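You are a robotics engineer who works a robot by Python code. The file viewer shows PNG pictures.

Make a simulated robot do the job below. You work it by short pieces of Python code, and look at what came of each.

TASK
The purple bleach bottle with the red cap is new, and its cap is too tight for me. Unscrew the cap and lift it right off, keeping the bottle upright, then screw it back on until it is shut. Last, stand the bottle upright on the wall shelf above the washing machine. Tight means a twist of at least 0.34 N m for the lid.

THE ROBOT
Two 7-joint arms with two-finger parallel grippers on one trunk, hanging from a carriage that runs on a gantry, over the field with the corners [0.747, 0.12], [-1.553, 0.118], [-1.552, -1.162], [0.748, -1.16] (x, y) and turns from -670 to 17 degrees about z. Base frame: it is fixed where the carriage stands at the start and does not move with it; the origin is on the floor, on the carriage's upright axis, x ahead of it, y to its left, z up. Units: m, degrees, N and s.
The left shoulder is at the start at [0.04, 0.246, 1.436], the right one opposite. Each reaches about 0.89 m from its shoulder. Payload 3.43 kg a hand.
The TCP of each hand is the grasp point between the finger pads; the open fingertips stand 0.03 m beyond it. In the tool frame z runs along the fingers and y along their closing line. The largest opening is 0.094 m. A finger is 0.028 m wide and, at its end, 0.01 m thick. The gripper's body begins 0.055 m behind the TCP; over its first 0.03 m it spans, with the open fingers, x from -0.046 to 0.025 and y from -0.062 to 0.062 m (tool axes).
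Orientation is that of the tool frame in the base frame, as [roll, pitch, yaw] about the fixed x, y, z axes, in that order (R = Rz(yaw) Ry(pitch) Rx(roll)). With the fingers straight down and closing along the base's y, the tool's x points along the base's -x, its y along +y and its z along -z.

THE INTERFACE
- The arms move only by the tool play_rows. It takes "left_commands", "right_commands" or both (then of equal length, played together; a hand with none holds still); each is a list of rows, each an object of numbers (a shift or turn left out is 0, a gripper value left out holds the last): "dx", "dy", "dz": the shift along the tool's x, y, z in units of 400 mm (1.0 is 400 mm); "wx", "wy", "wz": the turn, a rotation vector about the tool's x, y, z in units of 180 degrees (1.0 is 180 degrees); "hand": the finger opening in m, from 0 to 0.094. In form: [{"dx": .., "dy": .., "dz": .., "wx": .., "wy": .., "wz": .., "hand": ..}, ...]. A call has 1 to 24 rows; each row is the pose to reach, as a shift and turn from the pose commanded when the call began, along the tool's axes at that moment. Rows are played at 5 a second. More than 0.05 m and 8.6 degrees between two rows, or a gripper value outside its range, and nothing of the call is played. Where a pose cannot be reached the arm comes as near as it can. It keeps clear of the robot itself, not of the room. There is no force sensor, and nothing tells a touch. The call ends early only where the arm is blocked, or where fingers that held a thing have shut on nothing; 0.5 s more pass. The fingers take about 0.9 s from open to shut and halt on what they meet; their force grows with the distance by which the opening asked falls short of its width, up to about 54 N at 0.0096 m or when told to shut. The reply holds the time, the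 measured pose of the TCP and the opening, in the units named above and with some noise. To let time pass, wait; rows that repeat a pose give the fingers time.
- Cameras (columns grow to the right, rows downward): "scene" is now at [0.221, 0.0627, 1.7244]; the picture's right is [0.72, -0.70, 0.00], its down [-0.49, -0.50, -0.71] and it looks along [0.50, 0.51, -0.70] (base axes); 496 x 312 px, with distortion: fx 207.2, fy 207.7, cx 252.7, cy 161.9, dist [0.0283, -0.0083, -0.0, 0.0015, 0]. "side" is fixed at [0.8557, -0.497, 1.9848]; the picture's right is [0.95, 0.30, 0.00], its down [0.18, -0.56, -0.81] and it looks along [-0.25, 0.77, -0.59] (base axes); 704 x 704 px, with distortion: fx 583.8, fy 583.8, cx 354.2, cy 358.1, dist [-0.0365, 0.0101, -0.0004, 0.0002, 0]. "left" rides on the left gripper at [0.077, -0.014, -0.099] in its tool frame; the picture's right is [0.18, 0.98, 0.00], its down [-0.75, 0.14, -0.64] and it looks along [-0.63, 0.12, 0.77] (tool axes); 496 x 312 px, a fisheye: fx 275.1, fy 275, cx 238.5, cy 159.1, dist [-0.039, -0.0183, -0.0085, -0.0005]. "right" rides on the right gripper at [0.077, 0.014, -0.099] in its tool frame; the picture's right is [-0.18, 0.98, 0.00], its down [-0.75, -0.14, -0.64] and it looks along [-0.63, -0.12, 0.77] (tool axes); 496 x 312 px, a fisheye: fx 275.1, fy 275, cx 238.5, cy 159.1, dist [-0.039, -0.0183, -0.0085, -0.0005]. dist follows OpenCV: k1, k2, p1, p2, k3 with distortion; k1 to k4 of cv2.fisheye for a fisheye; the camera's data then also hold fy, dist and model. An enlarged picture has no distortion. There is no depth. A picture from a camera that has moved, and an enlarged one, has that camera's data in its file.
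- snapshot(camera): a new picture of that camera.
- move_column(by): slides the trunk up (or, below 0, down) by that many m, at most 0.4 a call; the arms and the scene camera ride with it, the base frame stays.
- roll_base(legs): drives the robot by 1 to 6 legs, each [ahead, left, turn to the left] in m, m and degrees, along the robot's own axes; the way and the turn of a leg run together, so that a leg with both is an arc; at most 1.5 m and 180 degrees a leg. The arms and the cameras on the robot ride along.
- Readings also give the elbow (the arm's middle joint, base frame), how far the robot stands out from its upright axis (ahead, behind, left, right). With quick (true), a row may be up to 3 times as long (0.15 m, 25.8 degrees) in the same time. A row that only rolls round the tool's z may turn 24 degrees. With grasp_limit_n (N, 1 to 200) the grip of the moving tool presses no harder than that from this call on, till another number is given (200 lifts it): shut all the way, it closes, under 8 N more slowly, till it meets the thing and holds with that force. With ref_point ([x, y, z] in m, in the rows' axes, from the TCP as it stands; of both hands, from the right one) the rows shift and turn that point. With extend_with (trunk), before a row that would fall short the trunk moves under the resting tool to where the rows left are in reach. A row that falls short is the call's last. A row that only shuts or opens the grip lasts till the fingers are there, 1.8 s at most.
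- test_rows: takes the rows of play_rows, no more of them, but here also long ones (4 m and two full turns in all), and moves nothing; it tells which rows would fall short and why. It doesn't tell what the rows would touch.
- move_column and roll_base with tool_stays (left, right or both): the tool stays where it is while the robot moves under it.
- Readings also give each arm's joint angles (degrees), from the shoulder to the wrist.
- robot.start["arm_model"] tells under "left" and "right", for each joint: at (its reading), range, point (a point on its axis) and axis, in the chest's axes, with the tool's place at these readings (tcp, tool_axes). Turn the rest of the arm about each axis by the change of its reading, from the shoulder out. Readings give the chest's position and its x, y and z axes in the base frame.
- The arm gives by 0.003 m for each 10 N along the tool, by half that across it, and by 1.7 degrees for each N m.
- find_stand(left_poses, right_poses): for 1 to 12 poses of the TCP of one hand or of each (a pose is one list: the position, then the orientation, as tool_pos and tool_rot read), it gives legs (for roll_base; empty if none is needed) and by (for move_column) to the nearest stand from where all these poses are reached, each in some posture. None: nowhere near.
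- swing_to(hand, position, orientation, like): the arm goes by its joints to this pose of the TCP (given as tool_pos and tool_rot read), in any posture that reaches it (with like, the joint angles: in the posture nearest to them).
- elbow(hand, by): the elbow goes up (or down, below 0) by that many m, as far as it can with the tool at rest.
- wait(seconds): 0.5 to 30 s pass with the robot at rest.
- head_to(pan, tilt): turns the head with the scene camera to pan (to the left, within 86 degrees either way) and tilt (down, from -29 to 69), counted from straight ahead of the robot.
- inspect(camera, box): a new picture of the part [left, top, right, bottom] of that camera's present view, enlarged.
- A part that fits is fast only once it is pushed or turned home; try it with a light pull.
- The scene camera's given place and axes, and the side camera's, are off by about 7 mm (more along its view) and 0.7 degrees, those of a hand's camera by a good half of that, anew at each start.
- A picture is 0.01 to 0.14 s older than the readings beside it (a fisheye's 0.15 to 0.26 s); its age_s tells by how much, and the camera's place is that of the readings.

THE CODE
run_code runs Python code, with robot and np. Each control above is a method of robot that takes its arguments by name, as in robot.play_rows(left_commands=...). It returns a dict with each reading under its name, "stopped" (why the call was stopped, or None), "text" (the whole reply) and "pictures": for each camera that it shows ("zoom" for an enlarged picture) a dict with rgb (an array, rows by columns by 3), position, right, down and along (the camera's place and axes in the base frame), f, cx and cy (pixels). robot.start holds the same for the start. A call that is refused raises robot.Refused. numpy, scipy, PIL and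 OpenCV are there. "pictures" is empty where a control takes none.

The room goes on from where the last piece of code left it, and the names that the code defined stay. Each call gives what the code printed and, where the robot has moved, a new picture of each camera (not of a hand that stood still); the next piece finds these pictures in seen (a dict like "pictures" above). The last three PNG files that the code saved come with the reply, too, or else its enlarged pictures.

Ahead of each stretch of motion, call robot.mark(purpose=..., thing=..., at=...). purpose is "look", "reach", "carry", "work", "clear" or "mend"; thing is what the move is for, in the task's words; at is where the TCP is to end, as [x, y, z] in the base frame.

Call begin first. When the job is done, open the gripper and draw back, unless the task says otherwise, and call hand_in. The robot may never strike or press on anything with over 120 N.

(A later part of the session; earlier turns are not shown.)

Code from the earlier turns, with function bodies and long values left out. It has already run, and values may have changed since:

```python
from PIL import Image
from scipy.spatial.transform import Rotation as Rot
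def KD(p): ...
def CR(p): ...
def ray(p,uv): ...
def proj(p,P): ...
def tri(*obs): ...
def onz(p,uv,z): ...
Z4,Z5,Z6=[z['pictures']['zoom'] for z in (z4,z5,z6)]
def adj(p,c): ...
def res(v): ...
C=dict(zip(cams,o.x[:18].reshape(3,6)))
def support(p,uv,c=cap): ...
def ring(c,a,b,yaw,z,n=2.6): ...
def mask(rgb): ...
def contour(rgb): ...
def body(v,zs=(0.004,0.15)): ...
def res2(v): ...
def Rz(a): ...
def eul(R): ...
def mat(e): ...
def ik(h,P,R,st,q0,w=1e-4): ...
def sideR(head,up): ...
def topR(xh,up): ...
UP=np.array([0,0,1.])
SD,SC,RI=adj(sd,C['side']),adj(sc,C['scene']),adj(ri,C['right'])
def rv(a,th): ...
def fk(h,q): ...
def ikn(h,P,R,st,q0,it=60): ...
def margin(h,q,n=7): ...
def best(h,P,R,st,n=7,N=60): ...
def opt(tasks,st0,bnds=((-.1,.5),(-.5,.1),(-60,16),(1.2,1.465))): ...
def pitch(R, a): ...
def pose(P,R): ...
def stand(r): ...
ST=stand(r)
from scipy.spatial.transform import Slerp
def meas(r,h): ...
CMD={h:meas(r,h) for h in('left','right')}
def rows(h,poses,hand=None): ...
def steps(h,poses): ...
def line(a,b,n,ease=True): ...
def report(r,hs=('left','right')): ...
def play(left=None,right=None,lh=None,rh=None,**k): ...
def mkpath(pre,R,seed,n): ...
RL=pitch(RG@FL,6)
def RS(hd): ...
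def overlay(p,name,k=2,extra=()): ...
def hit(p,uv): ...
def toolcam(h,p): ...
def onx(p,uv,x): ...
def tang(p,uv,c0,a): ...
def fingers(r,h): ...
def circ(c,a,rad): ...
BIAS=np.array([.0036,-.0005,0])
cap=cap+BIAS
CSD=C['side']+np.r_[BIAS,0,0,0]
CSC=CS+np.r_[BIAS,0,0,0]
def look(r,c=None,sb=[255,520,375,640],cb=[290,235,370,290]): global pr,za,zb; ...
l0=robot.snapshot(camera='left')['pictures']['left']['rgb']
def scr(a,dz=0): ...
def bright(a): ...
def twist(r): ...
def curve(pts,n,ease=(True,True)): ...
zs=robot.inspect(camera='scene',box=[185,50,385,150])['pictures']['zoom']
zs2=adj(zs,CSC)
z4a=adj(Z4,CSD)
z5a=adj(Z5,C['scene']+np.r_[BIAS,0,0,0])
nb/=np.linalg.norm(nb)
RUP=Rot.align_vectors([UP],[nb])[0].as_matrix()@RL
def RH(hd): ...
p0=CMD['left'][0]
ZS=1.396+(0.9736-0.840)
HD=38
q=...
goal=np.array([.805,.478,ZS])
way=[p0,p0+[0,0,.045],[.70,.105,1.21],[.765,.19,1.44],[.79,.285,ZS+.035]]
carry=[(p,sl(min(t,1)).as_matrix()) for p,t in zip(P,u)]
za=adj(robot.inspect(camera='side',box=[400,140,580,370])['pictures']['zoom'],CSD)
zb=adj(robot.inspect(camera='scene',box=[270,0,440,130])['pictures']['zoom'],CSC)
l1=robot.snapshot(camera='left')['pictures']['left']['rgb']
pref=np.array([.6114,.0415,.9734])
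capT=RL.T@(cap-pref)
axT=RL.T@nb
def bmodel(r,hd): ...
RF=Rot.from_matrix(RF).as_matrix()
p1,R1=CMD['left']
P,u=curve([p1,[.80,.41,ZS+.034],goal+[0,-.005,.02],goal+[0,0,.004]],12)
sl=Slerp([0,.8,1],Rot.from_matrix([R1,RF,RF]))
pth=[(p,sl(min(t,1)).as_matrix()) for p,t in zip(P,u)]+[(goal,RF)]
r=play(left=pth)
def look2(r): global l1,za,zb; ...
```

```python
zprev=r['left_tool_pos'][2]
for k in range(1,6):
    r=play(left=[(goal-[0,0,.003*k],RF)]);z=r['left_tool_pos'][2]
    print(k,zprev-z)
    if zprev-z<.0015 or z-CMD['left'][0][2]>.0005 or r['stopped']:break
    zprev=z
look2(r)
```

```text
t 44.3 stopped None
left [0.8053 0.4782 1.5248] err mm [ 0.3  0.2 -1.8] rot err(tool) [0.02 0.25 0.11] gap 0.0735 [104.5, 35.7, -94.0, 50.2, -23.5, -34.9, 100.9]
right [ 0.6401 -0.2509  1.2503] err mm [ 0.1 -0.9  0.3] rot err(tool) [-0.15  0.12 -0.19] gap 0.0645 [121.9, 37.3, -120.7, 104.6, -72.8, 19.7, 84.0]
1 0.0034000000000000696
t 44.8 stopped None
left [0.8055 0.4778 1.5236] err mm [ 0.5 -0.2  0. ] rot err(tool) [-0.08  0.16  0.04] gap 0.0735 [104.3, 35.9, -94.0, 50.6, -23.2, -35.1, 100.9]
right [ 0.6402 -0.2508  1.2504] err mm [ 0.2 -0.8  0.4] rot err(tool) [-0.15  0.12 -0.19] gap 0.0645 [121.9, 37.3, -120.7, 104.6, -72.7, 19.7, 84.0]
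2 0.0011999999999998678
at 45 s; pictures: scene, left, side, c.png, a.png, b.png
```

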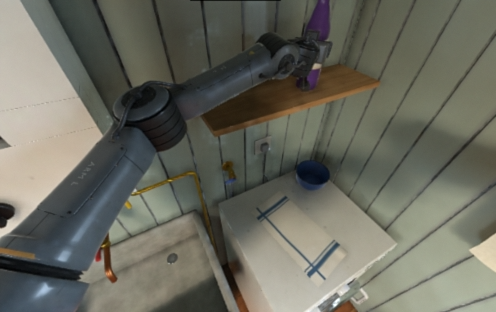

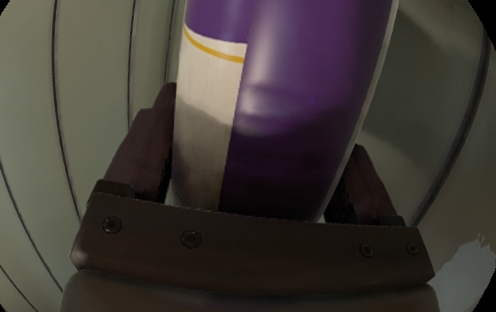

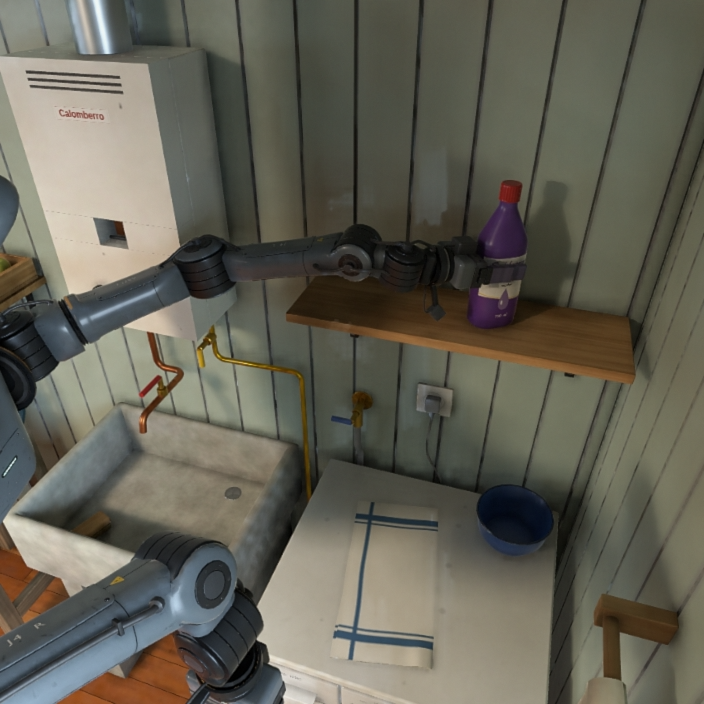

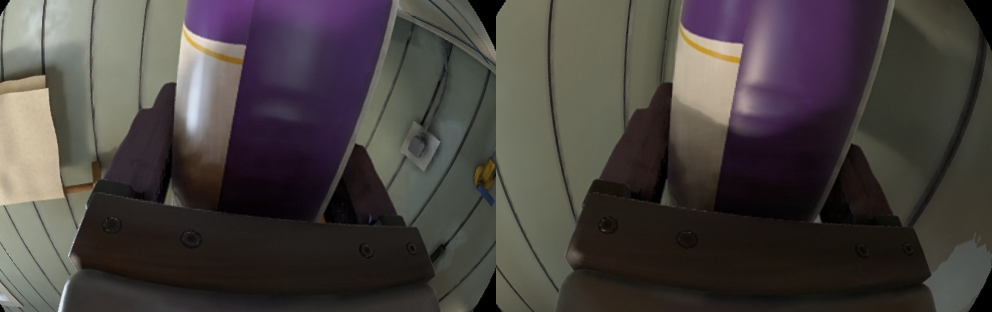

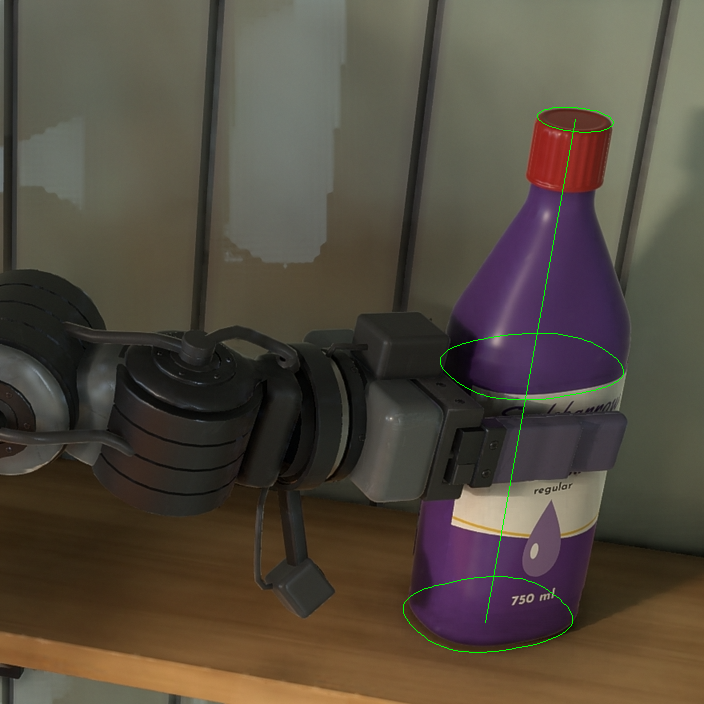

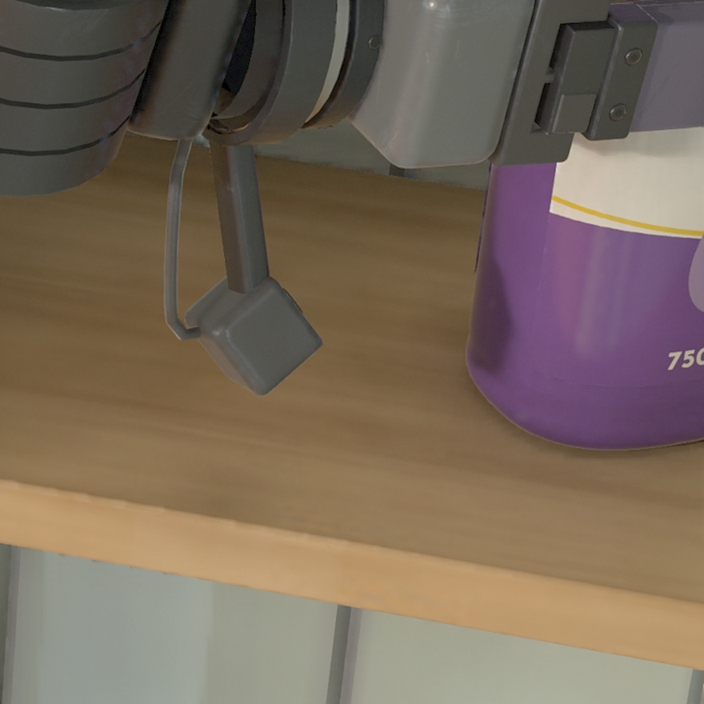

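```python
r=play(left=[(goal-[0,0,.0075],RF)])
pz=CMD['left'][0];f=np.array([np.cos(np.radians(HD)),np.sin(np.radians(HD)),0])
way=[pz,pz-f*.03+[0,0,.03],pz-f*.058+[0,0,.085],pz-f*.07+[0.008,-.015,.118],pz-f*.07+[.03,-.08,.125],np.array([.81,.24,pz[2]+.10])]
P,u=curve(way,14);out=[(p,RF) for p in P]
q=np.array(r['left_joint angles']);hc=np.array([.2,.393])
for p,R in out:
    q,e,J=ikn('left',p,R,ST,q)
    seg=np.linspace(J[1][:2],J[3][:2],30)
    tip=p+R@[0,.047,.03]-pz
    print(p.round(3),q.round(0),J[3].round(3),'heater',np.linalg.norm(seg-hc,axis=1).min().round(3),'tip',round(tip@f,3),round(tip@R[:,1],3),round(tip[2]+.13,3))
print(steps('left',out),robot.test_rows(left_commands=rows('left',out))['text'])
```

```text
t 45.0 stopped None
left [0.8057 0.4777 1.5236] err mm [ 0.7 -0.3  1.5] rot err(tool) [0.02 0.06 0.05] gap 0.0735 [104.2, 35.9, -94.0, 50.6, -23.1, -35.2, 100.9]
right [ 0.6404 -0.2507  1.2505] err mm [ 0.4 -0.7  0.5] rot err(tool) [-0.15  0.12 -0.19] gap 0.0645 [121.9, 37.3, -120.7, 104.6, -72.7, 19.7, 84.0]
[0.798 0.472 1.53 ] [105.  38. -93.  54. -25. -37. 102.] [0.296 0.332 1.508] heater 0.112 tip 0.021 0.047 0.135
[0.788 0.465 1.542] [106.  39. -93.  58. -27. -39. 103.] [0.287 0.338 1.513] heater 0.102 tip 0.008 0.047 0.147
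[0.778 0.457 1.559] [108.  40. -91.  61. -30. -41. 103.] [0.28  0.342 1.52 ] heater 0.095 tip -0.005 0.048 0.164
[0.766 0.45  1.582] [110.  41. -89.  63. -34. -42. 104.] [0.274 0.344 1.529] heater 0.089 tip -0.018 0.05 0.188
[0.759 0.442 1.608] [112.  40. -88.  63. -38. -42. 104.] [0.273 0.34  1.54 ] heater 0.09 tip -0.028 0.048 0.214
[0.758 0.425 1.637] [114.  38. -86.  61. -41. -43. 105.] [0.279 0.329 1.553] heater 0.102 tip -0.04 0.037 0.242
[0.762 0.401 1.644] [114.  36. -85.  61. -44. -45. 107.] [0.287 0.319 1.558] heater 0.114 tip -0.052 0.015 0.249
[0.775 0.369 1.647] [114.  32. -84.  59. -45. -47. 108.] [0.303 0.302 1.563] heater 0.137 tip -0.061 -0.018 0.252
[0.784 0.34  1.647] [114.  28. -83.  58. -47. -49. 110.] [0.315 0.287 1.565] heater 0.155 tip -0.072 -0.047 0.252
[0.792 0.313 1.644] [113.  25. -83.  58. -48. -52. 112.] [0.326 0.273 1.566] heater 0.171 tip -0.082 -0.073 0.249
[0.799 0.288 1.638] [113.  23. -82.  57. -49. -54. 113.] [0.335 0.261 1.565] heater 0.185 tip -0.092 -0.096 0.244
[0.804 0.267 1.632] [112.  21. -82.  57. -50. -55. 115.] [0.343 0.25  1.564] heater 0.197 tip -0.101 -0.116 0.238
[0.808 0.251 1.627] [112.  19. -81.  57. -51. -57. 116.] [0.349 0.242 1.562] heater 0.205 tip -0.108 -0.131 0.232
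[0.81  0.24  1.622] [111.  18. -81.  57. -51. -58. 116.] [0.353 0.236 1.56 ] heater 0.211 tip -0.113 -0.142 0.228
(np.float64(0.034237458252224955), np.float64(0.0)) every row is in reach
at 45 s; pictures: scene, side
```

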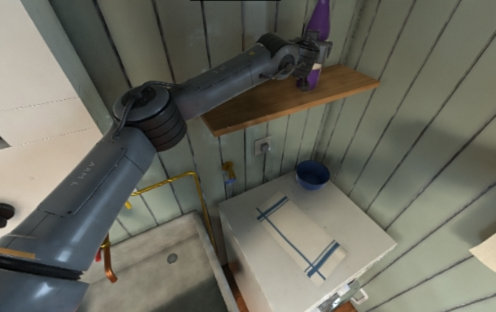

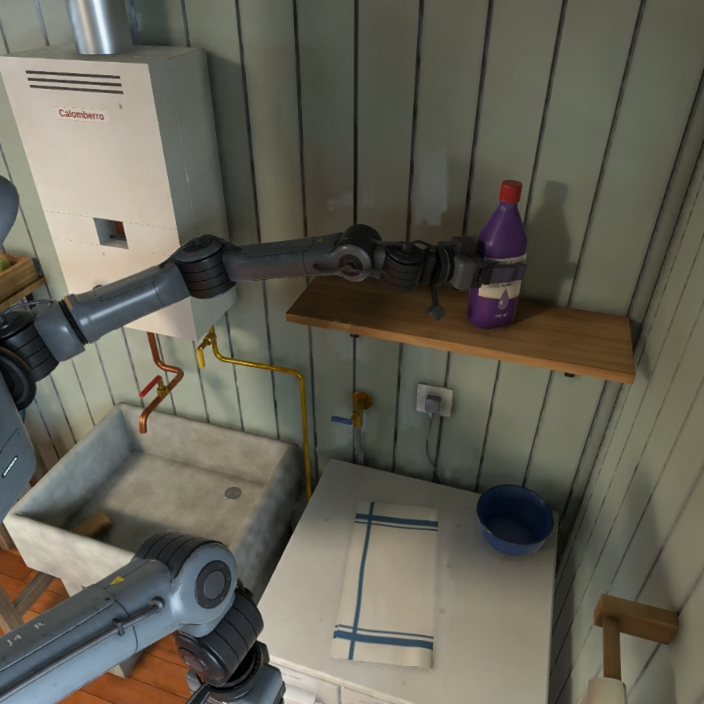

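```python
way=[pz,pz-f*.02+[0,0,.04],pz-f*.048+[0,0,.11],pz-f*.058+[0.006,-.015,.148],pz-f*.062+[.026,-.08,.15],np.array([.80,.25,pz[2]+.11])]
P,u=curve(way,14);out=[(p,RF) for p in P]
q=np.array(r['left_joint angles']);dm=1
for p,R in out:
    q,e,J=ikn('left',p,R,ST,q);seg=np.linspace(J[1][:2],J[3][:2],30);tip=p+R@[0,.047,.03]-pz
    dm=min(dm,np.linalg.norm(seg-hc,axis=1).min());print(round(tip@f,3),round(tip@R[:,1],3),round(tip[2]+.128,3))
tt=robot.test_rows(left_commands=rows('left',out))['text'];print(dm,steps('left',out),tt)
if dm>.098 and tt.startswith('every'):
    robot.mark(purpose='clear',thing='purple bleach bottle',at=out[-1][0].tolist())
    r=play(left=[CMD['left']]+out,lh=.094);print(r['left_elbow'])
    za=adj(robot.inspect(camera='side',box=[410,165,590,345])['pictures']['zoom'],CSD)
    zb=adj(robot.inspect(camera='scene',box=[240,0,390,100])['pictures']['zoom'],CSC)
    zc=robot.inspect(camera='side',box=[470,170,550,240])
```

```text
0.024 0.047 0.136
0.016 0.048 0.153
0.006 0.048 0.174
-0.005 0.05 0.199
-0.015 0.051 0.227
-0.025 0.043 0.26
-0.037 0.027 0.274
-0.051 -0.005 0.275
-0.064 -0.036 0.275
-0.077 -0.061 0.271
-0.09 -0.084 0.262
-0.1 -0.103 0.252
-0.109 -0.118 0.242
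-0.114 -0.127 0.236
0.10450011972505527 (np.float64(0.0352780810467648), np.float64(0.0)) every row is in reach
t 49.7 stopped None
left [0.8023 0.2487 1.6307] err mm [ 2.3 -1.3 -1.4] rot err(tool) [-0.08  0.15  0.12] gap 0.0942 [112.5, 19.3, -81.5, 57.8, -52.7, -56.8, 117.4]
right [ 0.6406 -0.2505  1.2506] err mm [ 0.6 -0.5  0.6] rot err(tool) [-0.15  0.12 -0.19] gap 0.0645 [122.0, 37.3, -120.7, 104.6, -72.8, 19.8, 84.0]
[0.3464, 0.2433, 1.57]
at 50 s; pictures: scene, left, side, 144_zoom.png, 145_zoom.png, 146_zoom.png
```

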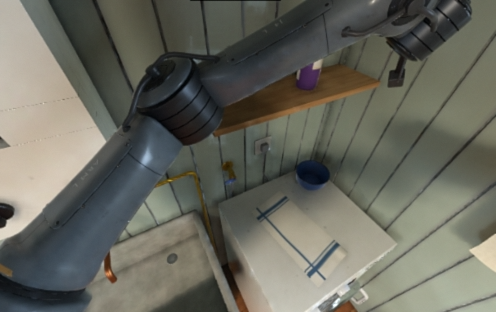

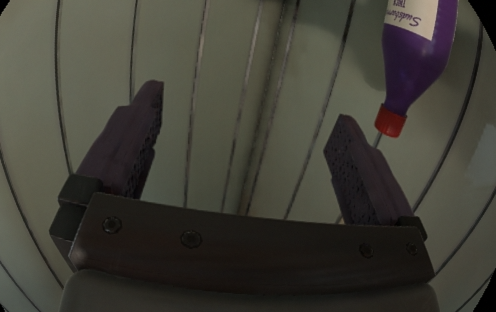

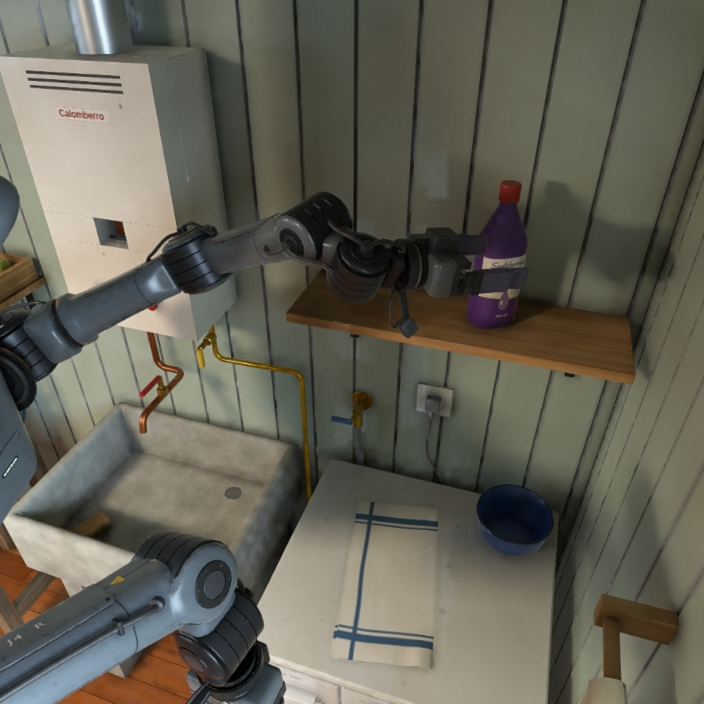

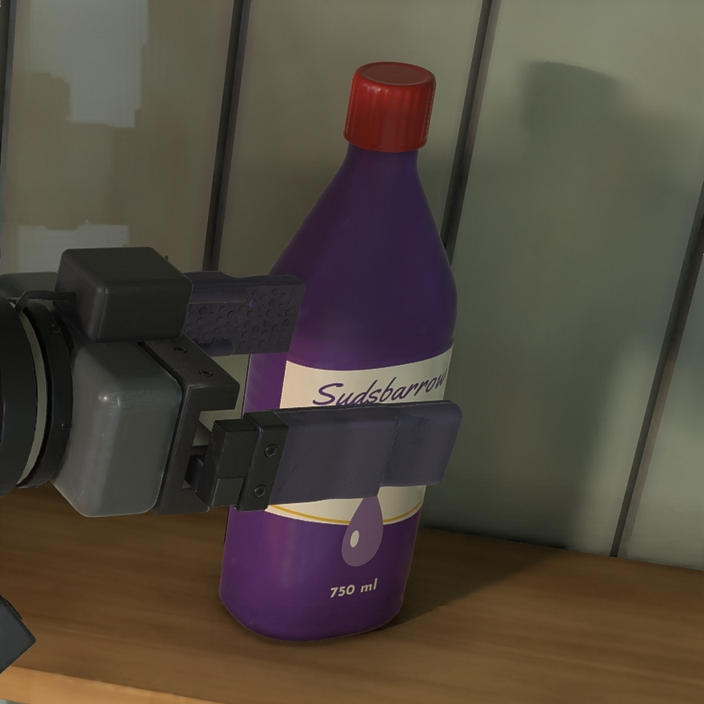

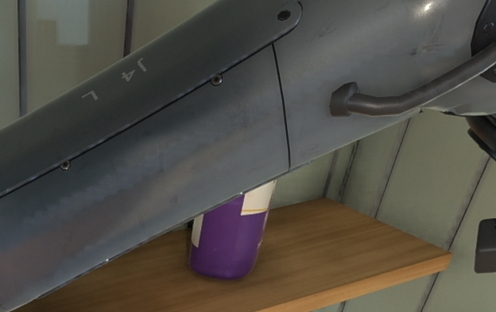

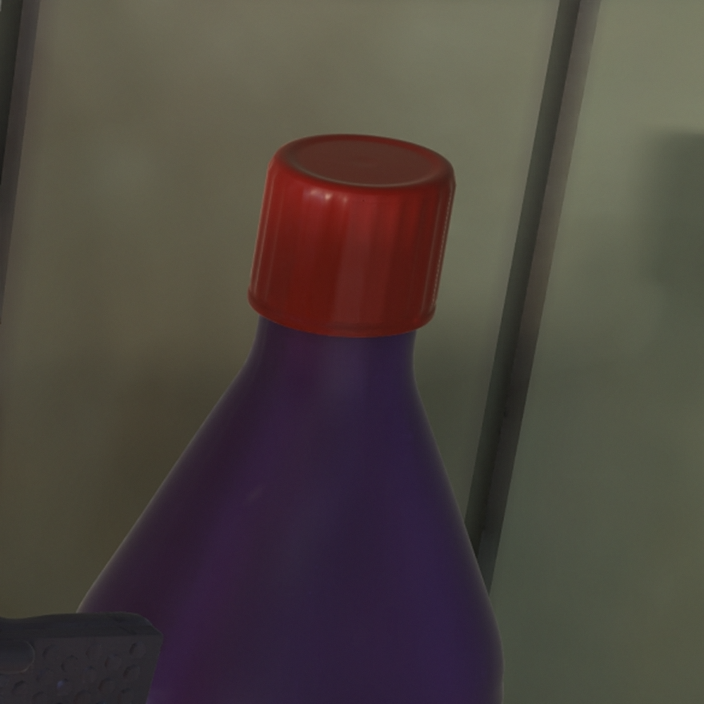

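Request:
hand_in()

```text
Handed in.
```

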